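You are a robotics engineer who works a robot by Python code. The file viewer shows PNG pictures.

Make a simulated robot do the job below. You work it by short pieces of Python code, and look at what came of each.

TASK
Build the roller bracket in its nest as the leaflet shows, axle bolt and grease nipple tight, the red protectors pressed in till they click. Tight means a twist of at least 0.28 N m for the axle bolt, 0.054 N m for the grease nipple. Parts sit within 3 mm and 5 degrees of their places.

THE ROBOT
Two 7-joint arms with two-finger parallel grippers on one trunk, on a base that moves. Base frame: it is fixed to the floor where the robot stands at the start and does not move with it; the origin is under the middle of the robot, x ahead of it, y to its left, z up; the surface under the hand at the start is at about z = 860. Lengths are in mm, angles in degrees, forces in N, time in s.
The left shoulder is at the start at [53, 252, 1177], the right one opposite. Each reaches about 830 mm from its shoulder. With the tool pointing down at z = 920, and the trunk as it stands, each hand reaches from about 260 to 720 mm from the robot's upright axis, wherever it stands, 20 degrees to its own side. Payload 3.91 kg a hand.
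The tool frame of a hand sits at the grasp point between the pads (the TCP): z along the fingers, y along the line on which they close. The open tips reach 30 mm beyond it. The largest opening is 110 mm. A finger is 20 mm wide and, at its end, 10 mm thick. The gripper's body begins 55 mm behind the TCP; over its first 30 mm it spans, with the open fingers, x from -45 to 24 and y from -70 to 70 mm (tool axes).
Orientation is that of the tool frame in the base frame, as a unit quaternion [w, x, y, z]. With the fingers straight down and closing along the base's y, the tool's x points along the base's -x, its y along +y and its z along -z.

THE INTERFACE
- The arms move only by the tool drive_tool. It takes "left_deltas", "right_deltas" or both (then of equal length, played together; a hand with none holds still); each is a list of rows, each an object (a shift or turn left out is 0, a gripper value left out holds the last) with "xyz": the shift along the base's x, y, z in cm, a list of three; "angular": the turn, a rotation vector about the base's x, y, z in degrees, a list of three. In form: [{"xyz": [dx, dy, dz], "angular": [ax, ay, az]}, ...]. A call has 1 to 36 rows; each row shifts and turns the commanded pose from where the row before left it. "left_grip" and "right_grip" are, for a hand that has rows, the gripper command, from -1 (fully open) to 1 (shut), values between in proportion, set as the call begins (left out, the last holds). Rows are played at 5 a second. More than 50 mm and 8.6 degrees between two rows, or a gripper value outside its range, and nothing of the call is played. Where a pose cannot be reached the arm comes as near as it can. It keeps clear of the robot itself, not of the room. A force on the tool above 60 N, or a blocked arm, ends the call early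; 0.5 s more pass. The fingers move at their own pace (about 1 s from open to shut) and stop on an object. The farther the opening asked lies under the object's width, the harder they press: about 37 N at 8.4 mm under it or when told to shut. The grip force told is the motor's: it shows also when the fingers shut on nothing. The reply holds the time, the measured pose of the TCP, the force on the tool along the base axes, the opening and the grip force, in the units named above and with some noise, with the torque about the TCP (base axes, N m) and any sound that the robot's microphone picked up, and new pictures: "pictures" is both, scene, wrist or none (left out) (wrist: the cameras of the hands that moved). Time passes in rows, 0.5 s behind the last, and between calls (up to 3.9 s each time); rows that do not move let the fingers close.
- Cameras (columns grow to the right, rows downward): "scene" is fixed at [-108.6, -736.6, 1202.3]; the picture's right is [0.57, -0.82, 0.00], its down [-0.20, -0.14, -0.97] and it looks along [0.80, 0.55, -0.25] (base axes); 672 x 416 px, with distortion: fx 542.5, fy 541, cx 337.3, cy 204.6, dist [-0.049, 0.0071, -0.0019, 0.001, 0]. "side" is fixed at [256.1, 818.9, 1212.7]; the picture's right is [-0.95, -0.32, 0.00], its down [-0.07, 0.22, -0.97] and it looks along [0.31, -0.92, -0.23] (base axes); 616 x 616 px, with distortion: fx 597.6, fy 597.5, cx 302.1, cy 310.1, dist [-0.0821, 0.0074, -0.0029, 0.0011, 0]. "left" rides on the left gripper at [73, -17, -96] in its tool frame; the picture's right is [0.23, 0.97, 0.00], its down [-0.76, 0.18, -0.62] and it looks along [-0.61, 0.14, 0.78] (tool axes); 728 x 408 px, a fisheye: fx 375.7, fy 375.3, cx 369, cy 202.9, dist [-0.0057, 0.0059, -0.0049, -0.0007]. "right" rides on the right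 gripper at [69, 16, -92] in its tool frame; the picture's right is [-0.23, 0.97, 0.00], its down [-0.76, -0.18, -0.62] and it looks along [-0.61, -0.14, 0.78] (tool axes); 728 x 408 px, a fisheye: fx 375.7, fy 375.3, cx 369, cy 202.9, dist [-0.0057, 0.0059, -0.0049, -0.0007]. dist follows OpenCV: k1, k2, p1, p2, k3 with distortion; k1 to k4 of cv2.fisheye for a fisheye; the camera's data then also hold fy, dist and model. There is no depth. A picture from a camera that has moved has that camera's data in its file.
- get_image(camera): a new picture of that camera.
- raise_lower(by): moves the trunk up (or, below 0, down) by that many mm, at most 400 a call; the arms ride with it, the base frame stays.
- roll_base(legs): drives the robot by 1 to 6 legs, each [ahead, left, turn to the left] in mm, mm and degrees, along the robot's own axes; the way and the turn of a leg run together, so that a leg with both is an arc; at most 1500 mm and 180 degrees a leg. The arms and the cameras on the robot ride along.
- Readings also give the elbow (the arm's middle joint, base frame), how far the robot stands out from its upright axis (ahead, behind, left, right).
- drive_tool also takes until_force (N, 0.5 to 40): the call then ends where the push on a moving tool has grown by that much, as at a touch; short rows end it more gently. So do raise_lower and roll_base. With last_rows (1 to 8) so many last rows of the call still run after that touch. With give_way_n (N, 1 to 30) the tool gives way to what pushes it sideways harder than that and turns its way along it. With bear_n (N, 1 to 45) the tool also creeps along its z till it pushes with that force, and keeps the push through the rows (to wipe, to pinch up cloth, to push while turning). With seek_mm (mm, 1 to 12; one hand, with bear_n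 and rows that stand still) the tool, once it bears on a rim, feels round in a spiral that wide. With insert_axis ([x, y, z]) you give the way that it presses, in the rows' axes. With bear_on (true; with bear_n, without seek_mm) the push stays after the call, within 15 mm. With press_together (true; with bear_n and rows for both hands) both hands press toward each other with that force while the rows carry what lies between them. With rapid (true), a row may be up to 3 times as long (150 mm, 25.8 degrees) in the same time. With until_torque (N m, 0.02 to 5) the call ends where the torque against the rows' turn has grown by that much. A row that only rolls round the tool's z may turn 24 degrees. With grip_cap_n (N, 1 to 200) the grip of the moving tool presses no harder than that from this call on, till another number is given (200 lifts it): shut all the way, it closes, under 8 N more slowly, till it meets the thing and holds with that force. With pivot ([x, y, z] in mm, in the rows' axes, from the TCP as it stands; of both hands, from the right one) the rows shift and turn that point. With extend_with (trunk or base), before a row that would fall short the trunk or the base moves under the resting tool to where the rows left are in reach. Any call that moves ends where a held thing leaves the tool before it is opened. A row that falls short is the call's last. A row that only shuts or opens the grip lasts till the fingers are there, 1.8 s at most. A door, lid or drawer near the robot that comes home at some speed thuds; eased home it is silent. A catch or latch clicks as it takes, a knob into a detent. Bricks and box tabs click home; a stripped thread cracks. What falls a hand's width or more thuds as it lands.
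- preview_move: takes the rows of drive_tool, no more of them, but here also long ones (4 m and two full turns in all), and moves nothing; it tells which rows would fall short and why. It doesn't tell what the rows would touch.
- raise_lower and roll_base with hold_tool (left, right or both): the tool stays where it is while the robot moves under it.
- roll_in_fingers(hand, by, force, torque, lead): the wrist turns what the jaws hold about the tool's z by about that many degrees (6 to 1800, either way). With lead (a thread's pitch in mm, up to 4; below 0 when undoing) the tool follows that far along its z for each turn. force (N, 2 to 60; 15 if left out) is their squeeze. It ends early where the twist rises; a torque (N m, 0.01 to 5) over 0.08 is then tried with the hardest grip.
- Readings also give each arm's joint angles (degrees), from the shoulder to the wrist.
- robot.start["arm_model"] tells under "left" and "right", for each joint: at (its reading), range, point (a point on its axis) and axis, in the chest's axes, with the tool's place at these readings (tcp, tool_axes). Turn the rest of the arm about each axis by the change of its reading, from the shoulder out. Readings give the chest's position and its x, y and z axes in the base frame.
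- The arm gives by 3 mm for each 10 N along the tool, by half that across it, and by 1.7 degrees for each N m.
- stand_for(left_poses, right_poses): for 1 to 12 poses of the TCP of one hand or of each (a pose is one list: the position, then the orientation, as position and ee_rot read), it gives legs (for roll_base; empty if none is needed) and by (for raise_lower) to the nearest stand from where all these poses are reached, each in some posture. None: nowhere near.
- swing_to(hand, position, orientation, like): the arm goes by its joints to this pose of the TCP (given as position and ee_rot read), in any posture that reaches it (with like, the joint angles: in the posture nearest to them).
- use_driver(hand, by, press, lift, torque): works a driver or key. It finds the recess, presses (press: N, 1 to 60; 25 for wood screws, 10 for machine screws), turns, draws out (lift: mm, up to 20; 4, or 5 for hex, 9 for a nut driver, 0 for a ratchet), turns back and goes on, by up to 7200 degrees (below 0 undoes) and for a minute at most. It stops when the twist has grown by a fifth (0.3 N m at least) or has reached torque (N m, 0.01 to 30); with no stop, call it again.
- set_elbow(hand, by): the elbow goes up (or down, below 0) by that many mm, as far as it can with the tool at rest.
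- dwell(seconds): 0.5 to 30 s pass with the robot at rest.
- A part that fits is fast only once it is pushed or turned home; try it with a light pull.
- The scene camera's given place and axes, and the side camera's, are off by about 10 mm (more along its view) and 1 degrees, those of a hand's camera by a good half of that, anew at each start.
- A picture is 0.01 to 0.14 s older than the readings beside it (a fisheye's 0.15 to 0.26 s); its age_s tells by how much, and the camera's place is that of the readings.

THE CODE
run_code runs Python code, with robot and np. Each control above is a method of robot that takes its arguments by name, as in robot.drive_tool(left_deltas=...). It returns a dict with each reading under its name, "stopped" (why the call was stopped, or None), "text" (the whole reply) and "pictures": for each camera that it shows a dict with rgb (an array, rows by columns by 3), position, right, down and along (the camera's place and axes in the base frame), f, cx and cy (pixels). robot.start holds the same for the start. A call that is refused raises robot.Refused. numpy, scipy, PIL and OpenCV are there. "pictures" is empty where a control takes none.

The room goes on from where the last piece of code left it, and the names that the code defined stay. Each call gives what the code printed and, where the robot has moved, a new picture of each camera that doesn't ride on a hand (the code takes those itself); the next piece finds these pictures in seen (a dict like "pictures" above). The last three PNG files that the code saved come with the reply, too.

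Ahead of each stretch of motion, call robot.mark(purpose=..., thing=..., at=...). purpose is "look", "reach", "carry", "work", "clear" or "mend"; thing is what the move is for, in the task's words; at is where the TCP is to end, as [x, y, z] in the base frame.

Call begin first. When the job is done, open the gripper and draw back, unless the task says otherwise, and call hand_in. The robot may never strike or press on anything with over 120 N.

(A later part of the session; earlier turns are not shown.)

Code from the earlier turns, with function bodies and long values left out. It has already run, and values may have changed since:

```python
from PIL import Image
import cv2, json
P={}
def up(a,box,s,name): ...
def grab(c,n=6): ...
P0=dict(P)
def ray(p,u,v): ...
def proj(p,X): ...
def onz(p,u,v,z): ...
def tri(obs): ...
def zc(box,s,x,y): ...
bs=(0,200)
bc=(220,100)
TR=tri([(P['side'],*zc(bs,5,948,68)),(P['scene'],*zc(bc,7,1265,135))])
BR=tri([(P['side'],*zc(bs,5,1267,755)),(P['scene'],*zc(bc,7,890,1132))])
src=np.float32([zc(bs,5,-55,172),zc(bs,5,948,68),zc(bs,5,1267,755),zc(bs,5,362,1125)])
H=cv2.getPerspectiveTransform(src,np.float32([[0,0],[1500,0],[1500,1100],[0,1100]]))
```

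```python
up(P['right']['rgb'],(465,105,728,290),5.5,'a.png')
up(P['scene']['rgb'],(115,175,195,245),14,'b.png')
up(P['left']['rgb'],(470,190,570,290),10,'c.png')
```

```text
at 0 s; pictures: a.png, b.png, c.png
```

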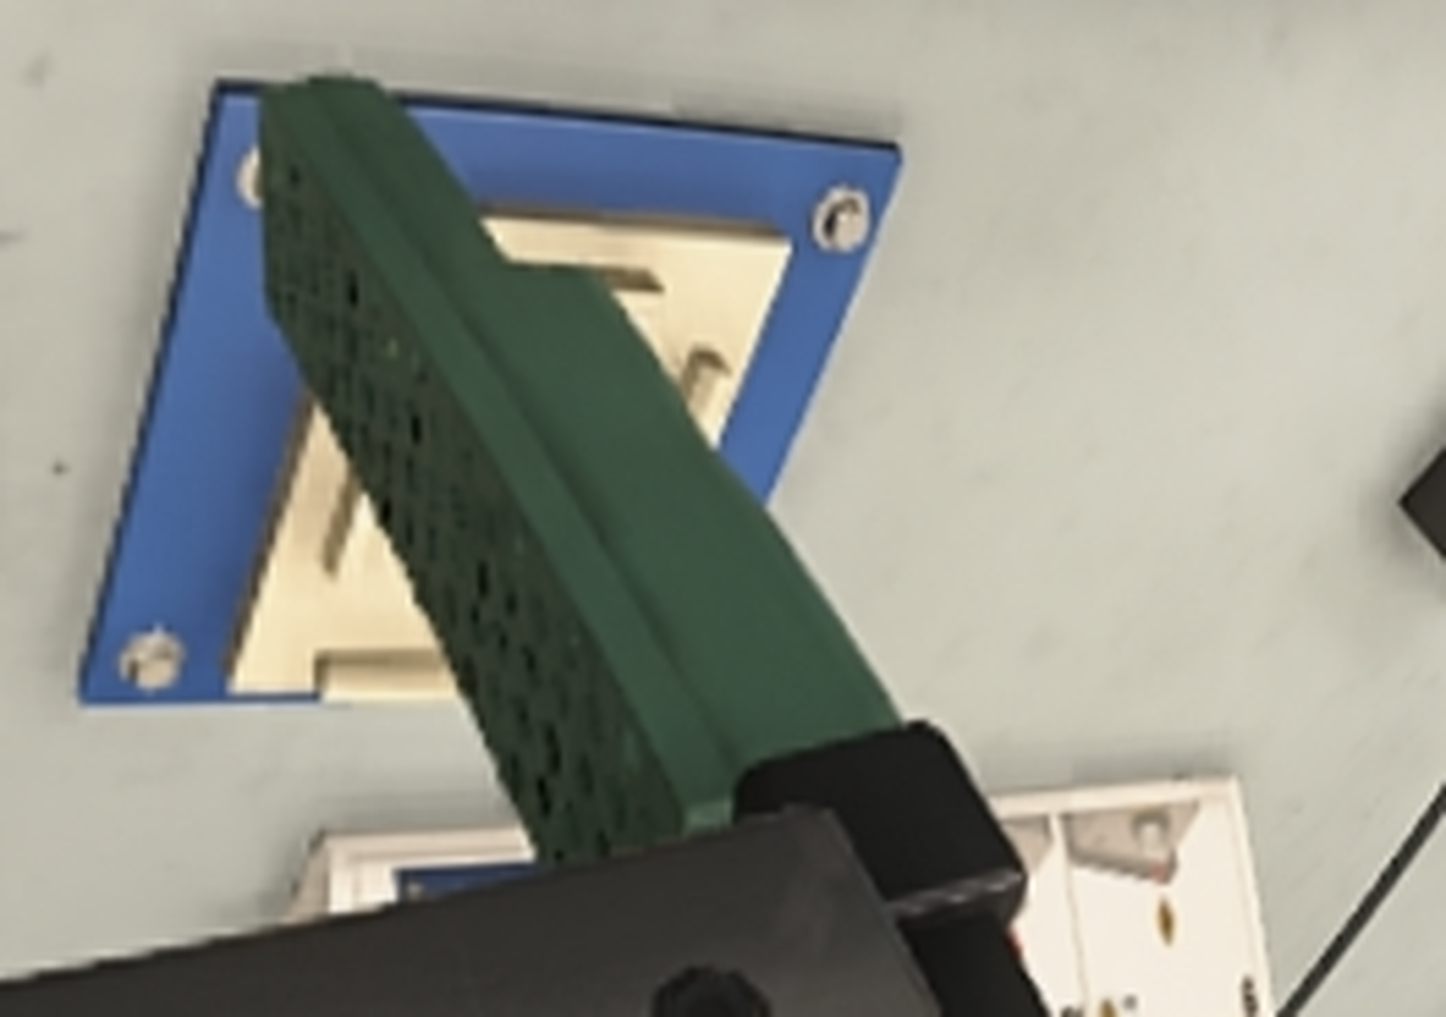

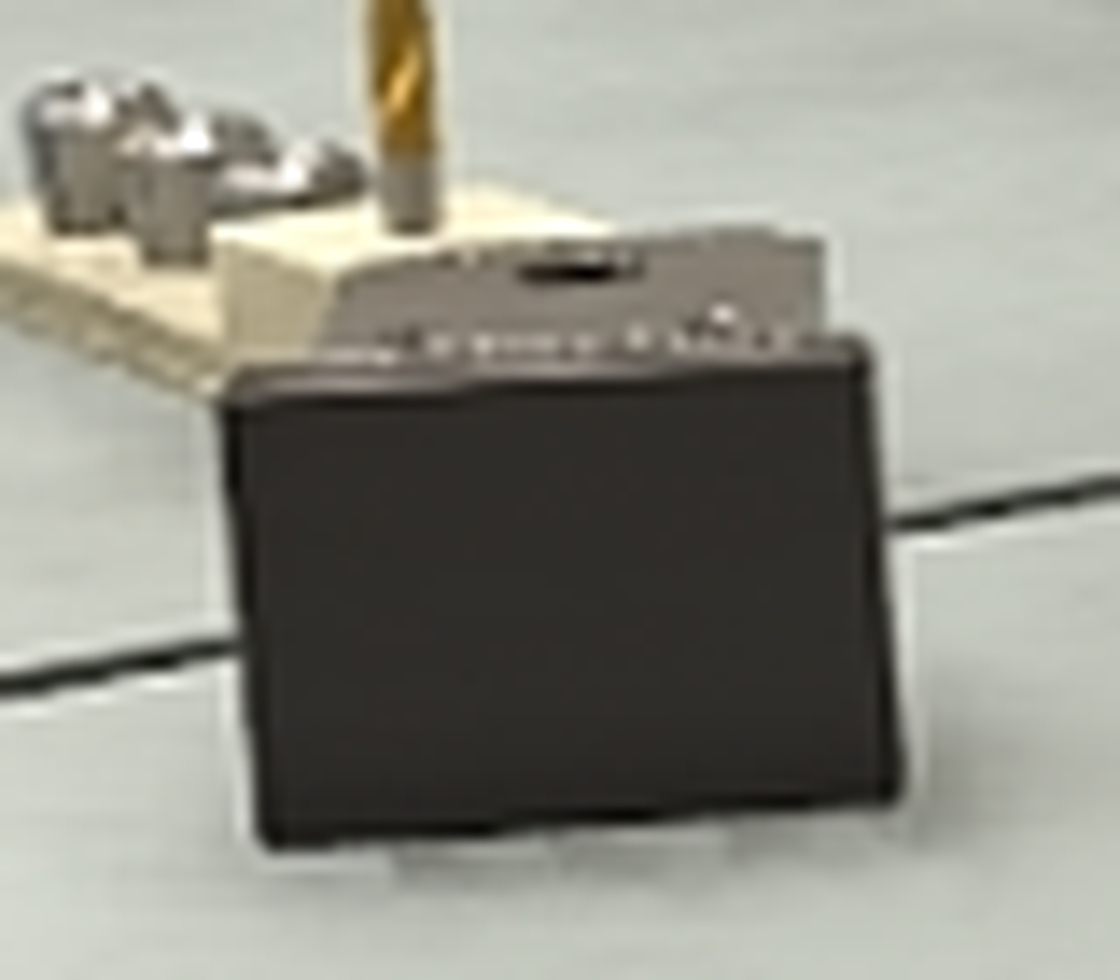

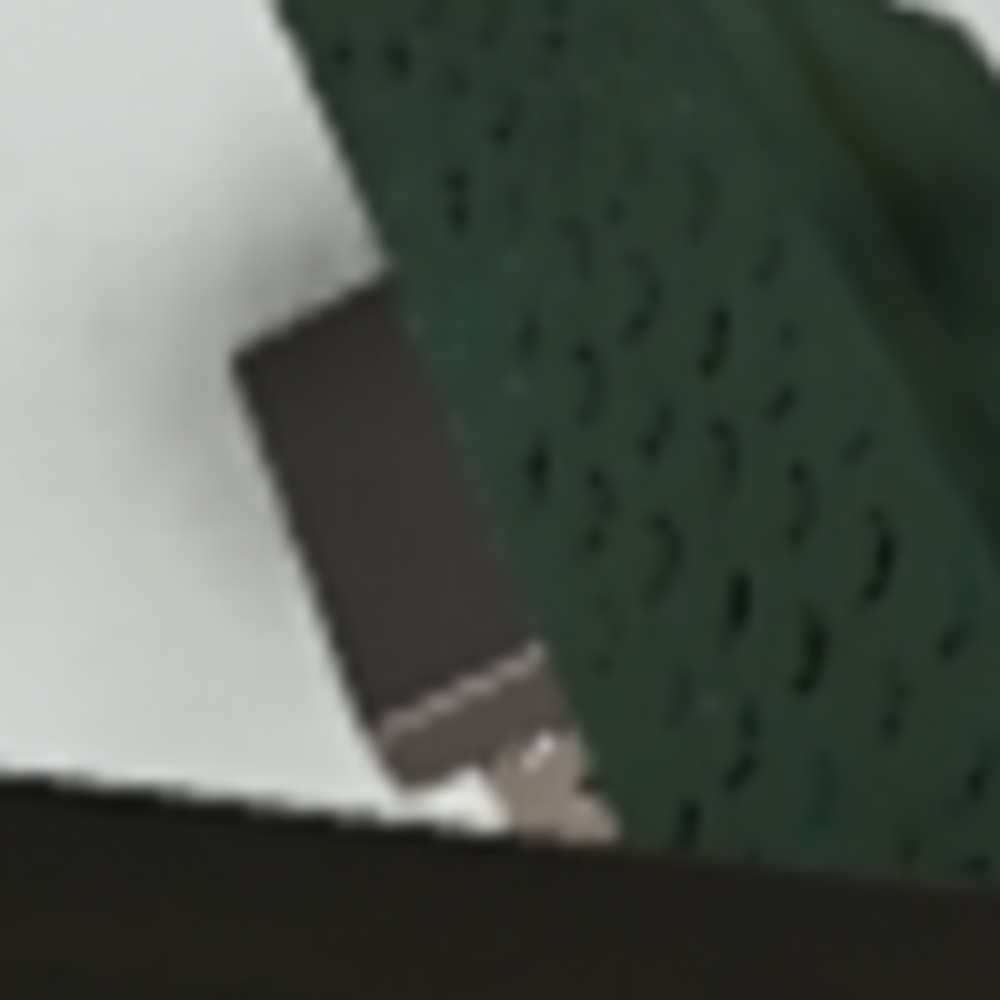

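```python
from scipy.optimize import least_squares
from scipy.spatial.transform import Rotation as Rot
VIEWS={'sc0':('scene',P0['scene']),'sd0':('side',P0['side']),'l0':('left',P0['left']),'r0':('right',P0['right'])}
OBS=[]
def add(view,box,s,d,sig=0.5):
    for k,(x,y) in d.items(): OBS.append((view,k,*zc(box,s,x,y),sig))
add('l0',(125,0),6,dict(bFR=(200,18),bFL=(1168,367),bBR=(53,822),bBL=(843,1130),cFR=(304,194),cFL=(918,417),cBL=(689,1046),sFR=(228,135),sFL=(1037,432),sBR=(106,790),sBL=(793,1055)))
add('sc0',(195,235),8,dict(bFR=(580,608),bFL=(64,334),bBR=(1305,358),cFR=(562,462),cFL=(240,302),cBR=(1127,281),sFR=(612,512),sFL=(175,295),sBR=(1184,325),sBL=(720,152),d1=(1093,511),d2=(915,648)))
add('sd0',(230,270),7,dict(bFR=(1115,615),bFL=(748,845),bBL=(97,703),cFR=(975,597),cFL=(745,735),cBL=(236,630),sFR=(1025,593),sFL=(710,780),sBR=(545,505),sBL=(193,670),
   w1=(1038,447),w2=(1128,400),bush=(1212,298),bw=(1290,312),bolt=(839,138),r1=(997,238),r2=(1065,208),nip=(920,254),rol=(418,206),kFL=(858,384),kBL=(693,360),kFR=(1196,218),pFL=(1102,540),pFR=(1418,346)))
add('r0',(465,105),5.5,dict(bFR=(222,95),bFL=(903,160),bBR=(83,703),cFL=(793,240),cBR=(230,692),sFL=(848,223),sBR=(155,667),brB1=(1398,502),lfBL=(1235,778),lfBR=(328,835)))
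add('l0',(0,0),6,dict(w1=(490,232),w2=(291,168),bush=(66,138),bolt=(201,704),r1=(48,455),nip=(173,530),rol=(172,1145),kFL=(514,503),kBL=(500,727),pFL=(655,95),d1=(669,635),d2=(741,157)))
add('sc0',(300,230),5.5,dict(w1=(246,438),w2=(419,514),bush=(616,535),bw=(835,695),bolt=(447,78),r1=(766,377),r2=(936,435),nip=(598,295),rol=(1184,209),kFL=(293,293),kFR=(1080,594),pFL=(76,494),pFR=(851,870),d3=(364,718),d4=(514,804),d5=(583,911)))
add('r0',(240,125),6,dict(w1=(1118,277),w2=(821,273),bush=(514,316),bw=(233,273),bolt=(1103,803),r1=(578,617),r2=(354,613),nip=(830,645),kFL=(1246,508),kBL=(1216,685),pFL=(1265,113),pFR=(87,110),d1=(1277,543),d2=(1350,138)))
add('r0',(0,0),2,dict(d3=(693,247),d4=(614,244),d5=(551,216)))
add('l0',(470,190),10,dict(brB1=(230,358),brT1=(372,738)))
add('sc0',(115,175),14,dict(brB1=(905,800),brT1=(872,358),brT2=(220,400),brB2=(262,853),brH=(580,266)))
add('sd0',(20,385),8,dict(brT1=(893,130),brT2=(1075,378),brB2=(1117,872),brH=(402,349)),0.8)
add('sd0',(0,200),5,dict(lfTR=(948,68),lfBR=(1267,755)),1)
add('sc0',(220,100),7,dict(lfTR=(1260,135),lfBR=(888,1128),lfBL=(72,850)),1)
CAL={c:np.zeros(6) for c in ['scene','side','left','right']}
def corr(p,c,e=None):
    e=CAL[c] if e is None else e
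    R=np.stack([p['right'],p['down'],p['along']],1)
    U,_,Vt=np.linalg.svd(R);R=U@Vt
    q=dict(p);q['position']=np.array(p['position'])+R@e[:3]
    R2=R@Rot.from_rotvec(np.radians(e[3:6])).as_matrix()
    q['right'],q['down'],q['along']=R2.T
    return q
PT={}
def BA(extra=None,verbose=True):
    names=sorted({o[1] for o in OBS if sum(1 for q in OBS if q[1]==o[1])>=2})
    cams=list(CAL)
    for n in names:
        if n not in PT: PT[n]=tri([(corr(VIEWS[o[0]][1],VIEWS[o[0]][0]),o[2],o[3]) for o in OBS if o[1]==n])[0]
    x0=np.concatenate([CAL[c] for c in cams]+[PT[n] for n in names])
    byv={}
    for o in OBS:
        if o[1] in names: byv.setdefault(o[0],[]).append(o)
    def f(x):
        E={c:x[6*i:6*i+6] for i,c in enumerate(cams)}
        X={n:x[24+3*i:27+3*i] for i,n in enumerate(names)}
        r=[]
        for v,os_ in byv.items():
            c,p=VIEWS[v]
            uv=proj(corr(p,c,E[c]),[X[o[1]] for o in os_])
            r+=list(((uv-np.array([[o[2],o[3]] for o in os_]))/np.array([[o[4]] for o in os_])).ravel())
        for c in cams:
            s=np.array([7,7,12,.7,.7,.7]) if c in('scene','side') else np.array([4,4,4,.4,.4,.4])
            r+=list(E[c]/s)
        if extra: r+=list(extra(X,E))
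        return np.array(r)
    s=least_squares(f,x0,loss='soft_l1',f_scale=2)
    for i,c in enumerate(cams): CAL[c]=s.x[6*i:6*i+6]
    for i,n in enumerate(names): PT[n]=s.x[24+3*i:27+3*i]
    if verbose:
        for c in cams: print(c,CAL[c])
        for n in names:
            print(n,PT[n],' '.join(f"{o[0]}:{np.linalg.norm(proj(corr(VIEWS[o[0]][1],VIEWS[o[0]][0]),PT[n])[0]-o[2:4]):.1f}" for o in OBS if o[1]==n))
    return s
def ex(X,E):
    r=[]
    for g in (['bFR','bFL','bBR','bBL'],['cFR','cFL','cBR','cBL'],['sFR','sFL','sBR','sBL'],['d1','d2','d3','d4','d5','brB1','brB2'],['kFL','kBL','kFR'],['pFL','pFR'],['w1','w2'],['r1','r2']):
        z=np.array([X[n][2] for n in g]); r+=list((z-z.mean())/0.3)
    r.append((X['d1'][2]-860)/5)
    return r
s=BA(ex)
```

```text
scene [3.74 2.76 2.67 1.14 0.06 0.6 ]
side [ 8.81  0.29  6.36 -0.38 -0.49  0.26]
left [-1.01  4.62  8.49  0.34 -0.02  0.2 ]
right [  0.47  -2.14 -11.36  -0.03  -0.55  -0.33]
bBL [670.59 -80.52 866.  ] l0:0.1 sd0:0.1
bBR [ 625.5  -270.94  866.02] l0:0.2 sc0:0.4 r0:0.5
bFL [490.64 -37.26 866.04] l0:0.5 sc0:0.3 sd0:0.3 r0:0.9
bFR [ 445.82 -228.05  865.94] l0:0.5 sc0:0.5 sd0:0.4 r0:0.1
bolt [ 555.59 -356.71  961.94] sd0:0.3 l0:0.0 sc0:0.2 r0:0.1
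brB1 [669.97 243.77 859.18] r0:0.3 l0:0.2 sc0:0.3
brB2 [594.05 310.33 859.14] sc0:0.3 sd0:0.5
brH [684.27 337.35 936.43] sc0:0.1 sd0:0.1
brT1 [669.68 244.23 934.72] l0:0.3 sc0:0.4 sd0:0.4
brT2 [594.33 310.23 934.36] sc0:0.2 sd0:0.2
bush [ 460.41 -456.94  894.83] sd0:0.7 l0:0.1 sc0:0.3 r0:0.4
bw [ 445.97 -517.21  878.61] sd0:0.3 sc0:0.3 r0:0.3
cBL [ 646.84 -112.95  877.5 ] l0:0.2 sd0:0.3
cBR [ 618.98 -231.02  877.54] sc0:0.3 r0:0.3
cFL [503.39 -78.12 877.48] l0:0.1 sc0:0.5 sd0:0.2 r0:0.4
cFR [ 475.71 -197.78  877.5 ] l0:0.4 sc0:0.6 sd0:0.4
d1 [ 586.08 -307.64  859.09] sc0:32.3 l0:0.7 r0:0.6
d2 [ 477.31 -281.24  859.08] sc0:0.1 l0:0.2 r0:0.2
d3 [ 412.39 -419.48  859.09] sc0:0.1 r0:0.1
d4 [ 398.75 -465.59  859.12] sc0:0.0 r0:0.0
d5 [ 370.65 -497.    859.16] sc0:0.1 r0:0.1
kBL [ 591.87 -329.56  898.2 ] sd0:0.2 l0:0.5 r0:0.3
kFL [ 539.66 -317.42  898.14] sd0:0.6 l0:0.2 sc0:0.3 r0:0.5
kFR [ 483.25 -557.36  898.1 ] sd0:0.3 sc0:0.3
lfBL [796.68 208.42 862.19] r0:0.0 sc0:0.0
lfBR [ 703.14 -194.56  863.25] r0:0.2 sd0:0.3 sc0:1.0
lfTR [ 846.75 -228.1  1120.85] sd0:0.1 sc0:0.1
nip [ 543.19 -409.43  915.78] sd0:0.2 l0:0.0 sc0:0.1 r0:0.2
pFL [ 463.71 -299.65  863.95] sd0:0.4 l0:0.1 sc0:0.7 r0:0.6
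pFR [ 406.63 -538.98  864.18] sd0:0.4 sc0:0.4 r0:0.6
r1 [ 530.04 -461.96  909.48] sd0:0.3 l0:0.4 sc0:0.3 r0:0.4
r2 [ 518.52 -510.04  909.61] sd0:0.2 sc0:0.6 r0:0.5
rol [ 741.21 -501.08  897.23] sd0:0.2 l0:0.2 sc0:0.2
sBL [648.23 -91.13 873.46] l0:0.4 sc0:0.1 sd0:0.4
sBR [ 610.35 -251.04  873.52] l0:0.1 sc0:0.5 sd0:0.4 r0:0.8
sFL [504.41 -57.33 873.45] l0:0.3 sc0:0.6 sd0:0.6 r0:0.6
sFR [ 466.98 -216.75  873.55] l0:0.2 sc0:0.6 sd0:0.3
w1 [ 489.33 -335.73  877.76] sd0:0.3 l0:0.4 sc0:0.3 r0:0.1
w2 [ 475.04 -396.17  877.75] sd0:0.1 l0:0.4 sc0:0.4 r0:0.1
at 0 s; pictures: none, as the robot has not moved
```

```python
OBS[:]=[o for o in OBS if not(o[0]=='sc0' and o[1]=='d1')]
def tile(items,name):
    ims=[]
    for a,box,s in items:
        im=Image.fromarray(a).crop(box); ims.append(im.resize((int(im.width*s),int(im.height*s)),Image.LANCZOS))
    W=sum(i.width for i in ims);Hh=max(i.height for i in ims)
    o=Image.new('RGB',(W,Hh));x=0
    for i in ims: o.paste(i,(x,0));x+=i.width
    o.save(name)
def gam(a,g=0.6): return (255*(a/255.)**g).astype(np.uint8)
tile([(gam(P['scene']['rgb']),(95,0,335,170),6)],'a.png')
tile([(gam(P['side']['rgb']),(300,10,510,250),5)],'b.png')
tile([(gam(P['right']['rgb']),(190,160,290,300),7),(gam(P['right']['rgb']),(500,110,600,250),7)],'c.png')
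```

```text
at 0 s; pictures: a.png, b.png, c.png
```

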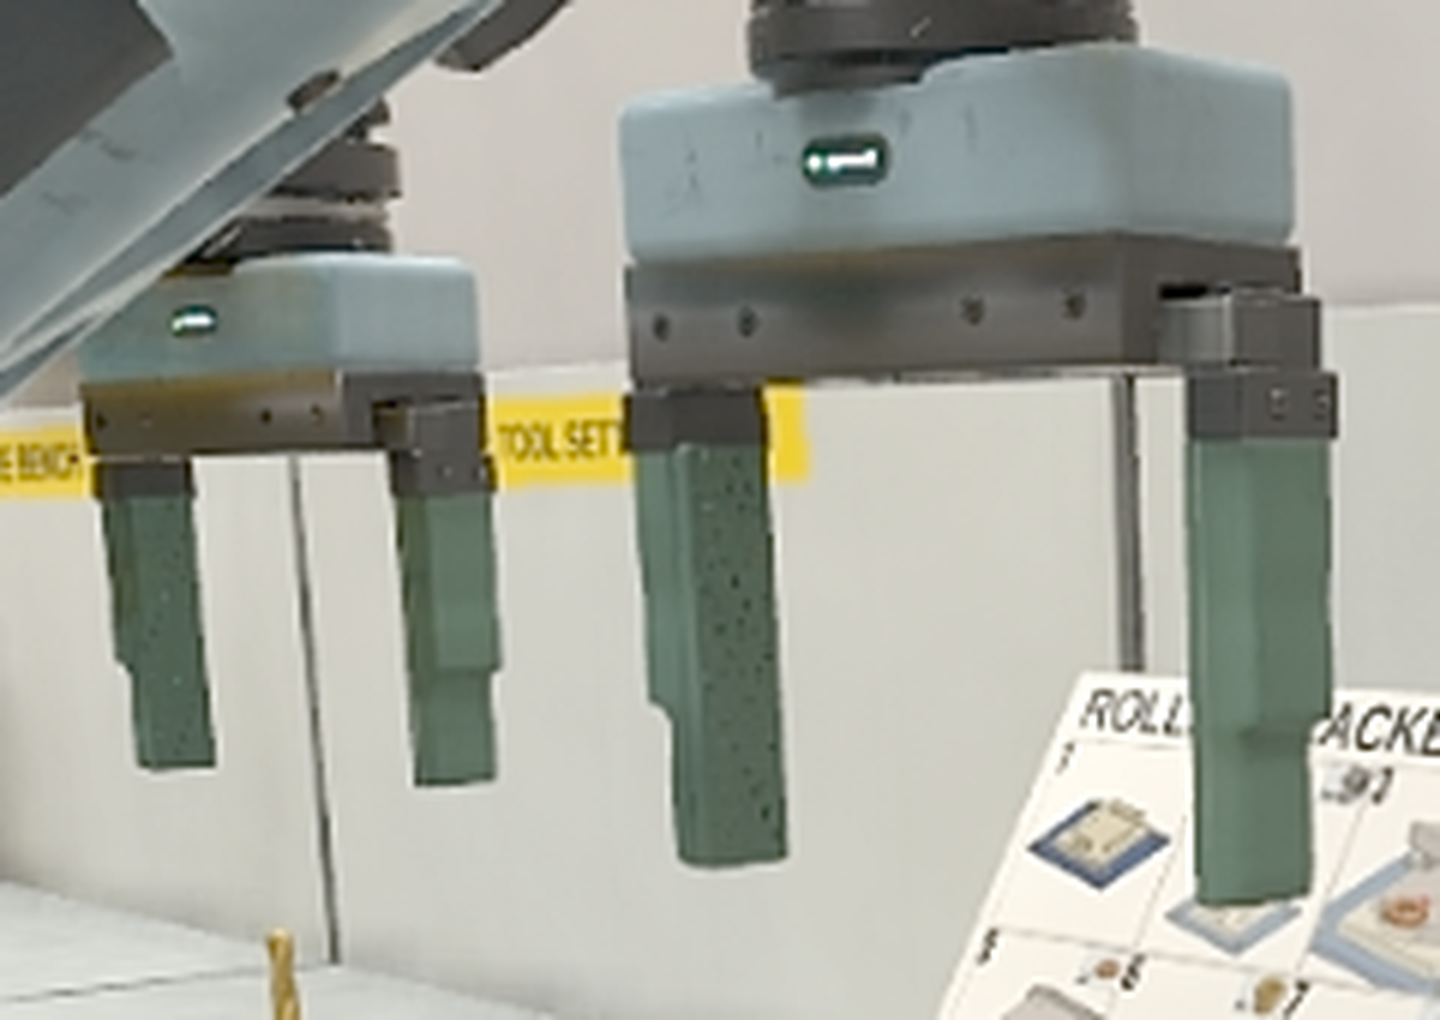

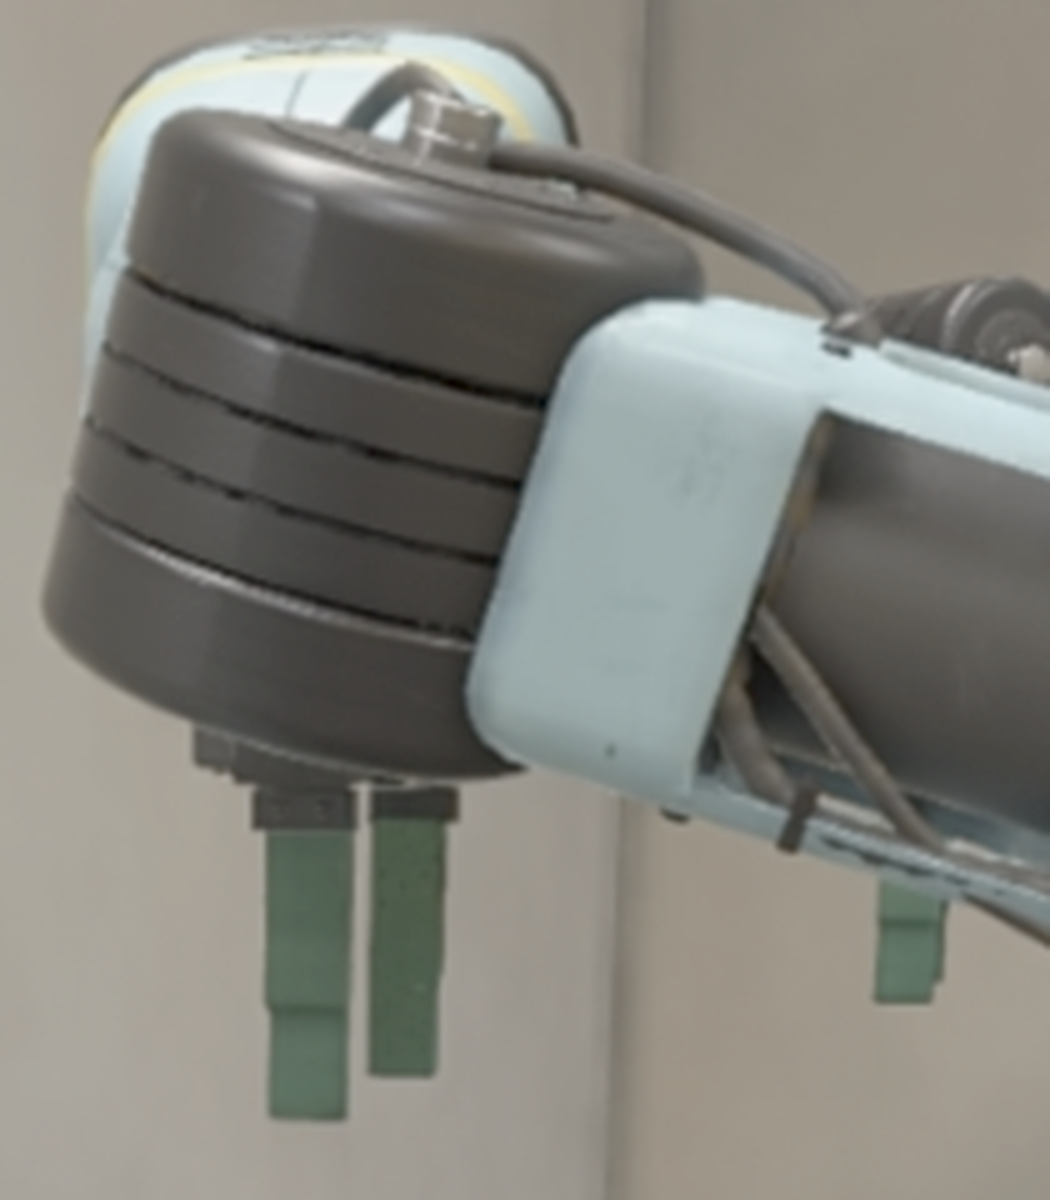

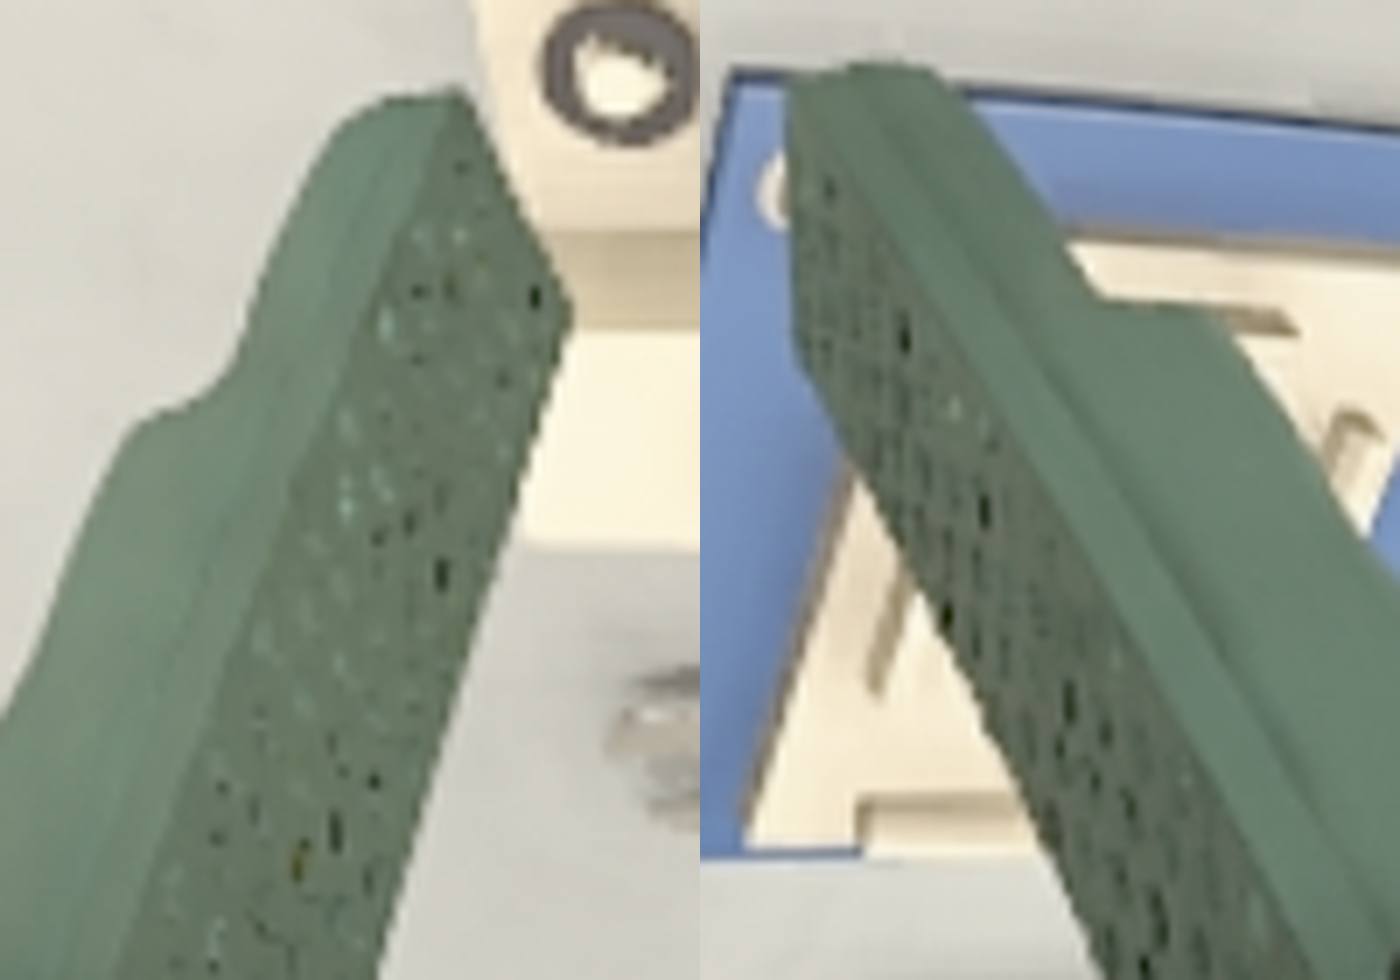

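```python
def Q2R(q): return Rot.from_quat([q[1],q[2],q[3],q[0]]).as_matrix()
def R2Q(R):
    q=Rot.from_matrix(R).as_quat(); return [float(q[3]),float(q[0]),float(q[1]),float(q[2])]
def pose(r,h): return np.array(r[h+'_position'],float),Q2R(r[h+'_ee_rot'])
KN=[]
def known(view,box,s,xy,X,sig=0.7): KN.append((view,np.array(X,float),np.array(zc(box,s,*xy)),sig))
pl,Rl=pose(robot.start,'left');pr,Rr=pose(robot.start,'right')
w=9.3
known('r0',(190,160),7,(462,88),pr+Rr@[w,-55,30],1);known('r0',(190,160),7,(574,305),pr+Rr@[-w,-55,30],1)
known('r0',(500,110),7,(85,75),pr+Rr@[w,55,30],1);known('r0',(500,110),7,(97,355),pr+Rr@[-w,55,30],1)
known('l0',(125,0),6,(643,524),pl+Rl@[w,-55,30],1);known('l0',(125,0),6,(636,795),pl+Rl@[-w,-55,30],1)
known('l0',(0,0),2,(1023,289),pl+Rl@[w,55,30],1);known('l0',(0,0),2,(989,362),pl+Rl@[-w,55,30],1)
known('sc0',(95,0),6,(733,862),pr+Rr@[0,60,30]);known('sc0',(95,0),6,(1254,902),pr+Rr@[0,-60,30])
known('sc0',(95,0),6,(177,767),pl+Rl@[0,60,30]);known('sc0',(95,0),6,(455,782),pl+Rl@[0,-60,30])
known('sd0',(300,10),5,(308,1119),pl+Rl@[0,60,30]);known('sd0',(300,10),5,(402,1077),pl+Rl@[0,-60,30]);known('sd0',(300,10),5,(904,1003),pr+Rr@[0,60,30])
def knres(E):
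    r=[]
    for v,X,uv,sig in KN:
        c,p=VIEWS[v]; r+=list((proj(corr(p,c,E[c]),X)[0]-uv)/sig)
    return r
def ex2(X,E): return ex(X,E)+knres(E)
s=BA(ex2)
print(np.array(knres(CAL)).reshape(-1,2).T)
for c,(p_,R_) in dict(left=(pl,Rl),right=(pr,Rr)).items():
    print(c,R_.T@(P0[c]['position']-p_),R_.T@(corr(P0[c],c)['position']-p_))
```

```text
scene [ 1.24  0.49 -8.37  1.05  0.42  0.76]
side [ 4.74 -4.8  -0.19 -0.52 -0.18  0.19]
left [-1.98  5.13  4.91  0.31 -0.27  0.44]
right [ -5.06  -6.92 -15.73  -0.52  -0.57  -0.04]
bBL [670.93 -84.31 866.84] l0:0.1 sd0:0.2
bBR [ 624.47 -275.74  866.91] l0:0.2 sc0:0.3 r0:0.5
bFL [489.76 -39.8  866.94] l0:0.4 sc0:0.3 sd0:0.5 r0:0.8
bFR [ 443.44 -231.67  866.83] l0:0.7 sc0:0.6 sd0:0.4 r0:0.4
bolt [ 553.37 -361.79  963.34] sd0:0.3 l0:0.1 sc0:0.3 r0:0.2
brB1 [672.05 242.12 860.1 ] r0:0.9 l0:0.4 sc0:0.2
brB2 [596.18 310.08 860.04] sc0:0.3 sd0:0.6
brH [687.66 336.86 937.87] sc0:0.0 sd0:0.0
brT1 [672.13 242.75 935.86] l0:0.2 sc0:0.3 sd0:0.1
brT2 [596.65 309.91 936.  ] sc0:0.3 sd0:0.3
bush [ 456.87 -462.01  895.87] sd0:0.8 l0:0.1 sc0:0.3 r0:0.5
bw [ 442.08 -522.54  879.44] sd0:0.4 sc0:0.3 r0:0.4
cBL [ 646.77 -116.82  878.47] l0:0.1 sd0:0.3
cBR [ 618.35 -235.34  878.52] sc0:0.4 r0:0.4
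cFL [502.35 -80.98 878.49] l0:0.2 sc0:0.3 sd0:0.1 r0:0.5
cFR [ 473.83 -201.1   878.54] l0:0.5 sc0:0.7 sd0:0.2
d1 [ 585.42 -313.09  860.04] l0:0.1 r0:0.1
d2 [ 474.92 -285.3   859.97] sc0:0.2 l0:0.3 r0:0.4
d3 [ 408.67 -423.98  860.  ] sc0:0.1 r0:0.1
d4 [ 394.75 -470.22  860.  ] sc0:0.1 r0:0.0
d5 [ 366.35 -501.58  860.02] sc0:0.1 r0:0.1
kBL [ 590.24 -334.61  899.25] sd0:0.3 l0:0.5 r0:0.4
kFL [ 537.57 -322.08  899.18] sd0:0.5 l0:0.2 sc0:0.2 r0:0.4
kFR [ 479.37 -563.43  899.13] sd0:0.3 sc0:0.3
lfBL [807.41 214.23 859.71] r0:0.0 sc0:0.1
lfBR [ 703.94 -198.84  864.28] r0:0.3 sd0:0.7 sc0:1.1
lfTR [ 848.56 -233.86 1123.11] sd0:0.1 sc0:0.1
nip [ 540.6  -414.76  916.91] sd0:0.2 l0:0.1 sc0:0.2 r0:0.2
pFL [ 461.11 -303.79  864.76] sd0:0.4 l0:0.1 sc0:0.6 r0:0.6
pFR [ 402.39 -544.13  864.93] sd0:0.5 sc0:0.3 r0:0.6
r1 [ 527.1  -467.57  910.52] sd0:0.4 l0:0.3 sc0:0.3 r0:0.5
r2 [ 515.25 -515.89  910.63] sd0:0.2 sc0:0.6 r0:0.6
rol [ 739.9  -508.54  897.77] sd0:0.3 l0:0.4 sc0:0.2
sBL [648.25 -94.84 874.39] l0:0.4 sc0:0.1 sd0:0.5
sBR [ 609.24 -255.57  874.48] l0:0.0 sc0:0.4 sd0:0.4 r0:0.5
sFL [503.5  -60.05 874.43] l0:0.2 sc0:0.6 sd0:0.6 r0:0.8
sFR [ 464.91 -220.13  874.56] l0:0.1 sc0:0.6 sd0:0.2
w1 [ 486.7  -340.22  878.73] sd0:0.4 l0:0.5 sc0:0.2 r0:0.3
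w2 [ 471.96 -400.96  878.72] sd0:0.1 l0:0.4 sc0:0.3 r0:0.1
[[ 0.17 -0.   -0.14 -0.84  0.71  0.08 -0.3  -0.63 -0.15 -0.06 -0.97 -0.47 -0.4  -0.35 -0.11]
 [-0.71  0.39  0.78 -1.43  0.77 -1.01  0.03  0.23 -0.37 -0.02 -1.   -0.21 -0.53 -0.91 -0.25]]
left [ 72.23 -15.26 -97.13] [ 64.89 -15.59 -96.49]
right [ 68.5  16.6 -93.2] [  84.47   15.16 -101.17]
at 0 s; pictures: none, as the robot has not moved
```

```python
def C(v): return corr(VIEWS[v][1],VIEWS[v][0])
def frame(x,y,z,yaw):
    R=Rot.from_euler('z',yaw,degrees=True).as_matrix(); o=np.array([x,y,z],float)
    return lambda p: np.array(p,float)@R.T+o
def brpts(q):
    x,y,yaw,a,b,W,c,H,t,t2,hu,hv,wu,bt,BW,BH=q
    h=W/2
    L=[((-a,-h+c,H),(173,478)),((-a,h-c,H),(130,325)),((-a+c,-h,H),(285,494)),((-a+c,h,H),(215,278)),((b,-h,H),(915,372)),
       ((-a,-h+c,H-t),(187,580)),((-a+c,-h,H-t),(305,603)),((b,-h,H-t),(922,482)),
       ((-a,-h+c,t2),(232,905)),((-a,h-c,t2),(190,728)),((-a+c,-h,t2),(345,922)),((-a+c,h,t2),(272,668)),((b,-h,t2),(950,785)),
       ((-a,-h+c,0),(245,997)),((-a+c,-h,0),(365,1023)),((b,-h,0),(965,877)),
       ((0,0,H),(402,349)),((0,0,t2),(451,755)),((hu,hv,H),(713,221)),((hu,-hv,H),(787,344)),((wu,-h,H-t),(735,520)),((wu,-h,t2),(768,815)),
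       ((b+bt,-BW/2,BH),(1075,378)),((b+bt,BW/2,BH),(893,130)),((b,BW/2,BH),(778,150)),((b,-BW/2,BH),(948,397)),((b,-BW/2,0),(990,905)),((b+bt,-BW/2,0),(1117,872))]
    S=[((b+bt,BW/2,0),(905,800)),((b+bt,BW/2,BH),(872,358)),((b+bt,-BW/2,BH),(220,400)),((b+bt,-BW/2,0),(262,853)),((0,0,H),(580,266))]
    F=frame(x,y,860,yaw)
    r=[proj(C('sd0'),F(p))[0]-zc((20,385),8,*uv) for p,uv in L]+[proj(C('sc0'),F(p))[0]-zc((115,175),14,*uv) for p,uv in S]
    return np.array(r).ravel()
s=least_squares(brpts,[688,337,228,35,65,78,14,77,16,16,50,22,40,16,100,77])
BRQ=s.x
print(dict(zip('x,y,yaw,a,b,W,c,H,t,t2,hu,hv,wu,bt,BW,BH'.split(','),s.x.round(1))));print(s.fun.reshape(-1,2).T)
def circ(c,r,n=72):
    t=np.linspace(0,2*np.pi,n+1);return np.array(c,float)+np.stack([r*np.cos(t),r*np.sin(t),0*t],1)
def over(p,box,s,lines,g=1.0,col=(0,255,255)):
    im=Image.fromarray(gam(p['rgb'],g)).crop(box); im=np.array(im.resize((int(im.width*s),int(im.height*s)),Image.LANCZOS))
    for L in lines:
        uv=(proj(p,L)-np.array(box[:2])+.5)*s-.5
        if len(uv)==1: cv2.drawMarker(im,tuple(int(round(t)) for t in uv[0]),col,cv2.MARKER_CROSS,11,1)
        else: cv2.polylines(im,[np.round(uv*16).astype(np.int32)],False,col,1,cv2.LINE_AA,4)
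    return im
def sv(ims,name):
    if not isinstance(ims,list): ims=[ims]
    Hh=max(i.shape[0] for i in ims)
    Image.fromarray(np.concatenate([np.pad(i,((0,Hh-i.shape[0]),(0,0),(0,0))) for i in ims],1)).save(name)
Z=np.array([0,0,1.])
L=[circ(PT['w1'],20),circ(PT['w1']-4*Z,20),circ(PT['w1'],8),circ(PT['w2'],20),circ(PT['w2']-4*Z,20),circ(PT['bw'],15),circ(PT['bw']-4*Z,15),circ(PT['bush'],15.5),circ(PT['bush']-5*Z,15.5),circ(PT['bush']-20*Z,10.5),circ(PT['bush'],8),
   circ(PT['rol'],28),circ([*PT['rol'][:2],860],28),circ(PT['rol'],8)]
sv(over(C('sc0'),(322,295,475,380),10,L),'a.png')
sv([over(C('sc0'),(488,255,542,302),14,L),over(C('sd0'),(270,290,310,325),18,L)],'b.png')
```

```text
{'x': np.float64(688.1), 'y': np.float64(336.5), 'yaw': np.float64(228.1), 'a': np.float64(33.0), 'b': np.float64(62.2), 'W': np.float64(78.5), 'c': np.float64(13.0), 'H': np.float64(77.4), 't': np.float64(16.0), 't2': np.float64(14.7), 'hu': np.float64(47.8), 'hv': np.float64(23.9), 'wu': np.float64(36.0), 'bt': np.float64(18.6), 'BW': np.float64(100.8), 'BH': np.float64(76.5)}
[[-0.09  0.07  0.54  0.21  0.41  0.08 -0.12  0.74  0.06 -0.4   0.25 -0.35  0.74  0.19 -0.57 -0.04 -0.05  0.12  0.14 -0.01  0.11  0.04  0.01  0.25
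  -0.54 -1.08 -0.58 -0.12 -0.21 -0.5   0.03  0.38  0.25]
 [-0.29  0.06  0.18 -0.52 -0.49  0.79  0.49 -0.89 -0.55 -0.12  0.2  -0.06 -0.79 -0.11 -0.39 -0.72  0.15  0.19  0.31  0.36 -0.52  1.09 -0.09 -0.4
  -0.12  1.08  0.48  0.46  0.26 -0.27 -0.51 -0.29  0.2 ]]
at 0 s; pictures: a.png, b.png
```

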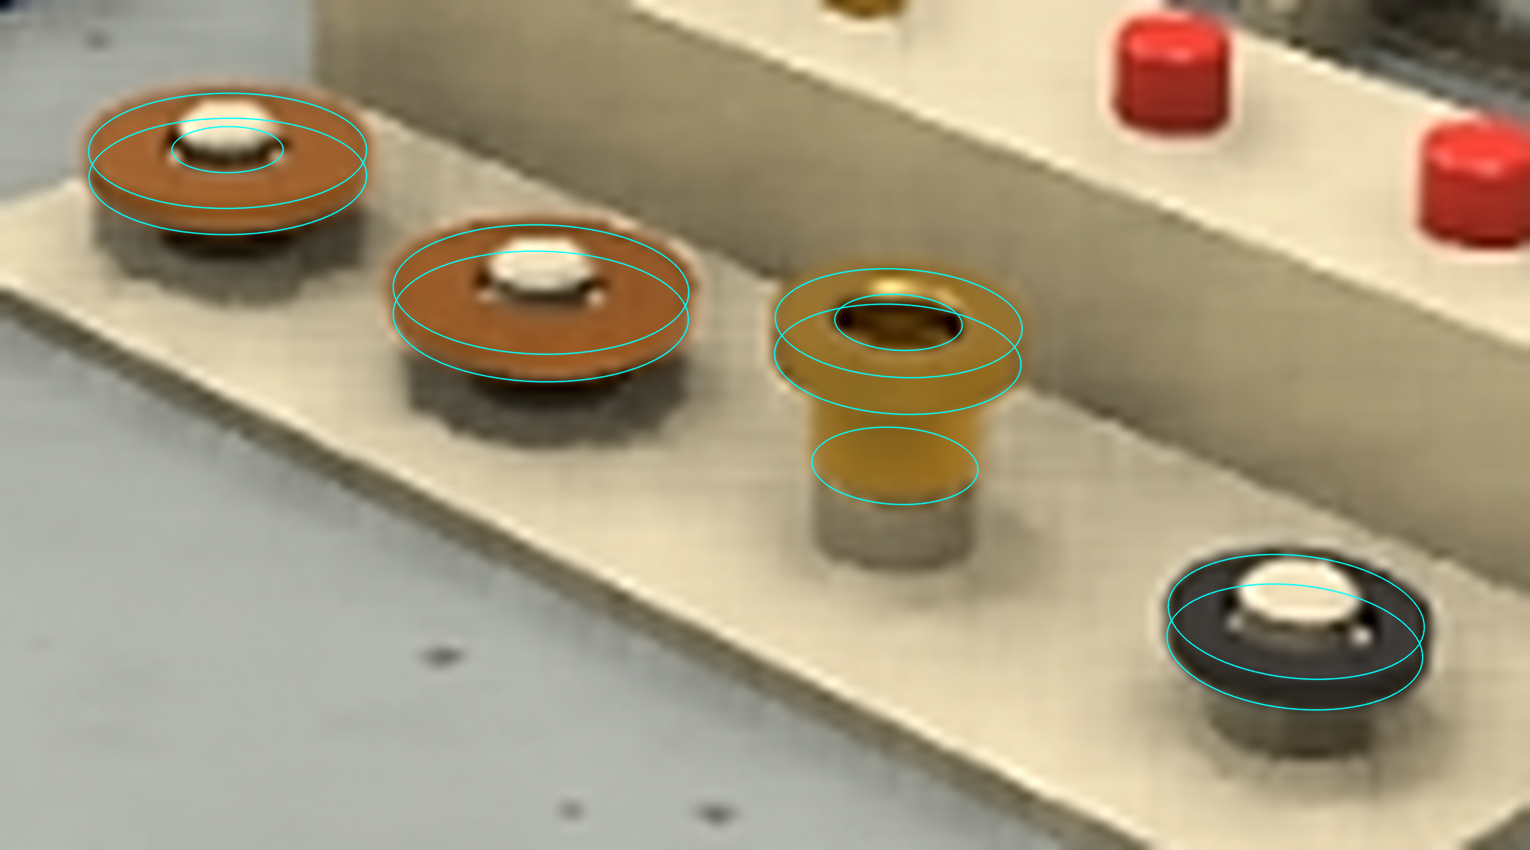

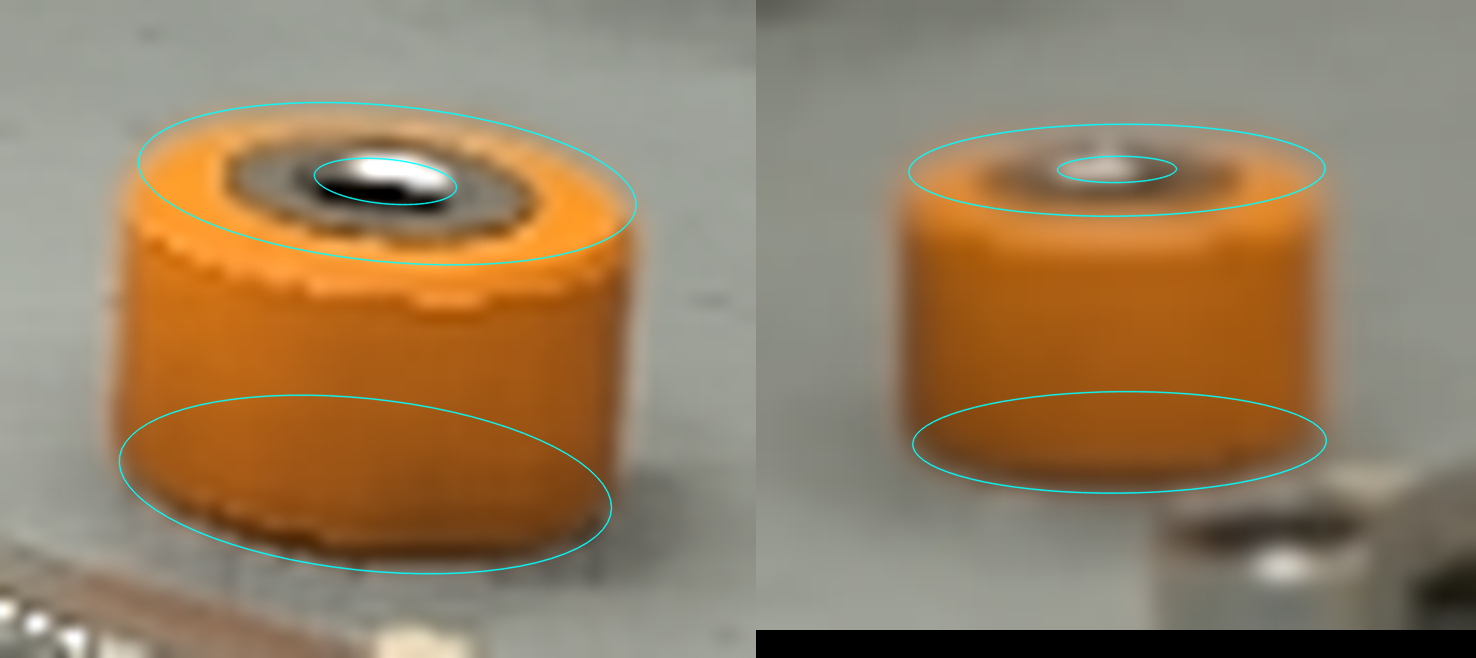

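```python
def ori(yaw,pitch=90,flip=False):
    # fingers point along heading yaw, pitched down by pitch; camera (tool x) on top / far side, flip: on the near side
    a=np.radians(yaw);t=np.radians(pitch)
    h=np.array([np.cos(a),np.sin(a),0]);z=h*np.cos(t)-Z*np.sin(t);x=h*np.sin(t)+Z*np.cos(t)
    if flip:x=-x
    return np.stack([x,np.cross(z,x),z],1)
def P7(p,R): return [float(t) for t in p]+R2Q(R)
cc=np.mean([PT[k] for k in('cFL','cFR','cBL','cBR')],0)
d=(PT['bBL']-PT['bFL']+PT['bBR']-PT['bFR']);e=(PT['bBL']-PT['bBR']+PT['bFL']-PT['bFR'])
print(cc,np.degrees(np.arctan2(d[1],d[0])),np.degrees(np.arctan2(e[1],e[0]))-90,np.mean([PT[k] for k in('bFL','bFR','bBL','bBR')],0))
NY=-13.6
FN=frame(*cc,NY)
def ortho(p,F,ur,vr,z,s):
    us=np.arange(ur[1],ur[0],-1/s);vs=np.arange(vr[1],vr[0],-1/s)
    U,V=np.meshgrid(us,vs,indexing='ij')
    uv=proj(p,F(np.stack([U.ravel(),V.ravel(),U.ravel()*0+z],1))).astype(np.float32)
    im=cv2.remap(p['rgb'],uv[:,0].reshape(U.shape),uv[:,1].reshape(U.shape),cv2.INTER_CUBIC)
    for u in range(int(np.ceil(ur[0]/10))*10,int(ur[1])+1,10):
        y=int(round((ur[1]-u)*s));cv2.putText(im,str(u),(2,y+4),0,0.4,(255,0,255),1)
        for v in range(int(np.ceil(vr[0]/10))*10,int(vr[1])+1,10):
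            x=int(round((vr[1]-v)*s));cv2.drawMarker(im,(x,y),(255,0,255),cv2.MARKER_CROSS,13 if u==0 and v==0 else 3,1)
    for v in range(int(np.ceil(vr[0]/20))*20,int(vr[1])+1,20): cv2.putText(im,str(v),(int((vr[1]-v)*s)-8,12),0,0.4,(255,0,255),1)
    return im
sv([ortho(C(v),FN,(-85,85),(-65,65),0,4) for v in('l0','sc0','sd0')],'a.png')
FB=frame(BRQ[0],BRQ[1],860,BRQ[2])
g1=FB([38,0,60]);g2=FN([38-23,0,60])
print(g1,g2)
print(robot.stand_for(left_poses=[P7(g1,ori(48.1)),P7(g2,ori(166.4))])['text'])
print(robot.stand_for(left_poses=[P7(g1,ori(48.1))])['text'])
# bench edge and wrench
print([onz(C('r0'),u/2,v/2,860) for u,v in[(233,128),(728,77),(1300,147)]])
print(tri([(C('r0'),*zc((240,125),6,820,940)),(C('l0'),*zc((0,0),6,306,978)),(C('sc0'),*zc((300,230),5.5,935,300))]))
print(tri([(C('r0'),*zc((240,125),6,495,930)),(C('l0'),*zc((0,0),6,90,872)),(C('sc0'),*zc((300,230),5.5,1210,388))]))
print(tri([(C('r0'),*zc((240,125),6,1035,893)),(C('l0'),*zc((0,0),6,440,978)),(C('sc0'),*zc((300,230),5.5,723,247))]))
```

```text
[ 560.33 -158.56  878.5 ] -13.743050058566965 -13.606236931851655 [ 557.15 -157.88  866.88]
[662.7  308.21 920.  ] [ 574.91 -162.09  938.5 ]
legs: [[150.0, -75.0, 0.0]]
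by: 0.0
legs: [[75.0, 0.0, 0.0]]
by: -100.0
[array([ 237.92, -688.9 ,  860.  ]), array([ 311.13, -377.75,  860.  ]), array([404.11,  -9.36, 860.  ])]
(array([ 690.03, -451.07,  874.11]), [array([-0.2, -0.1]), array([ 0.4, -0.3]), array([ 0.2, -0.5])])
(array([ 668.4 , -538.63,  873.48]), [array([-0.3,  0.3]), array([ 0.5, -0.5]), array([ 0.1, -0.4])])
(array([ 674.59, -389.06,  882.62]), [array([-0.1,  0.2]), array([ 0.2, -0.2]), array([-0. , -0.1])])
at 0 s; pictures: scene, side, a.png
```

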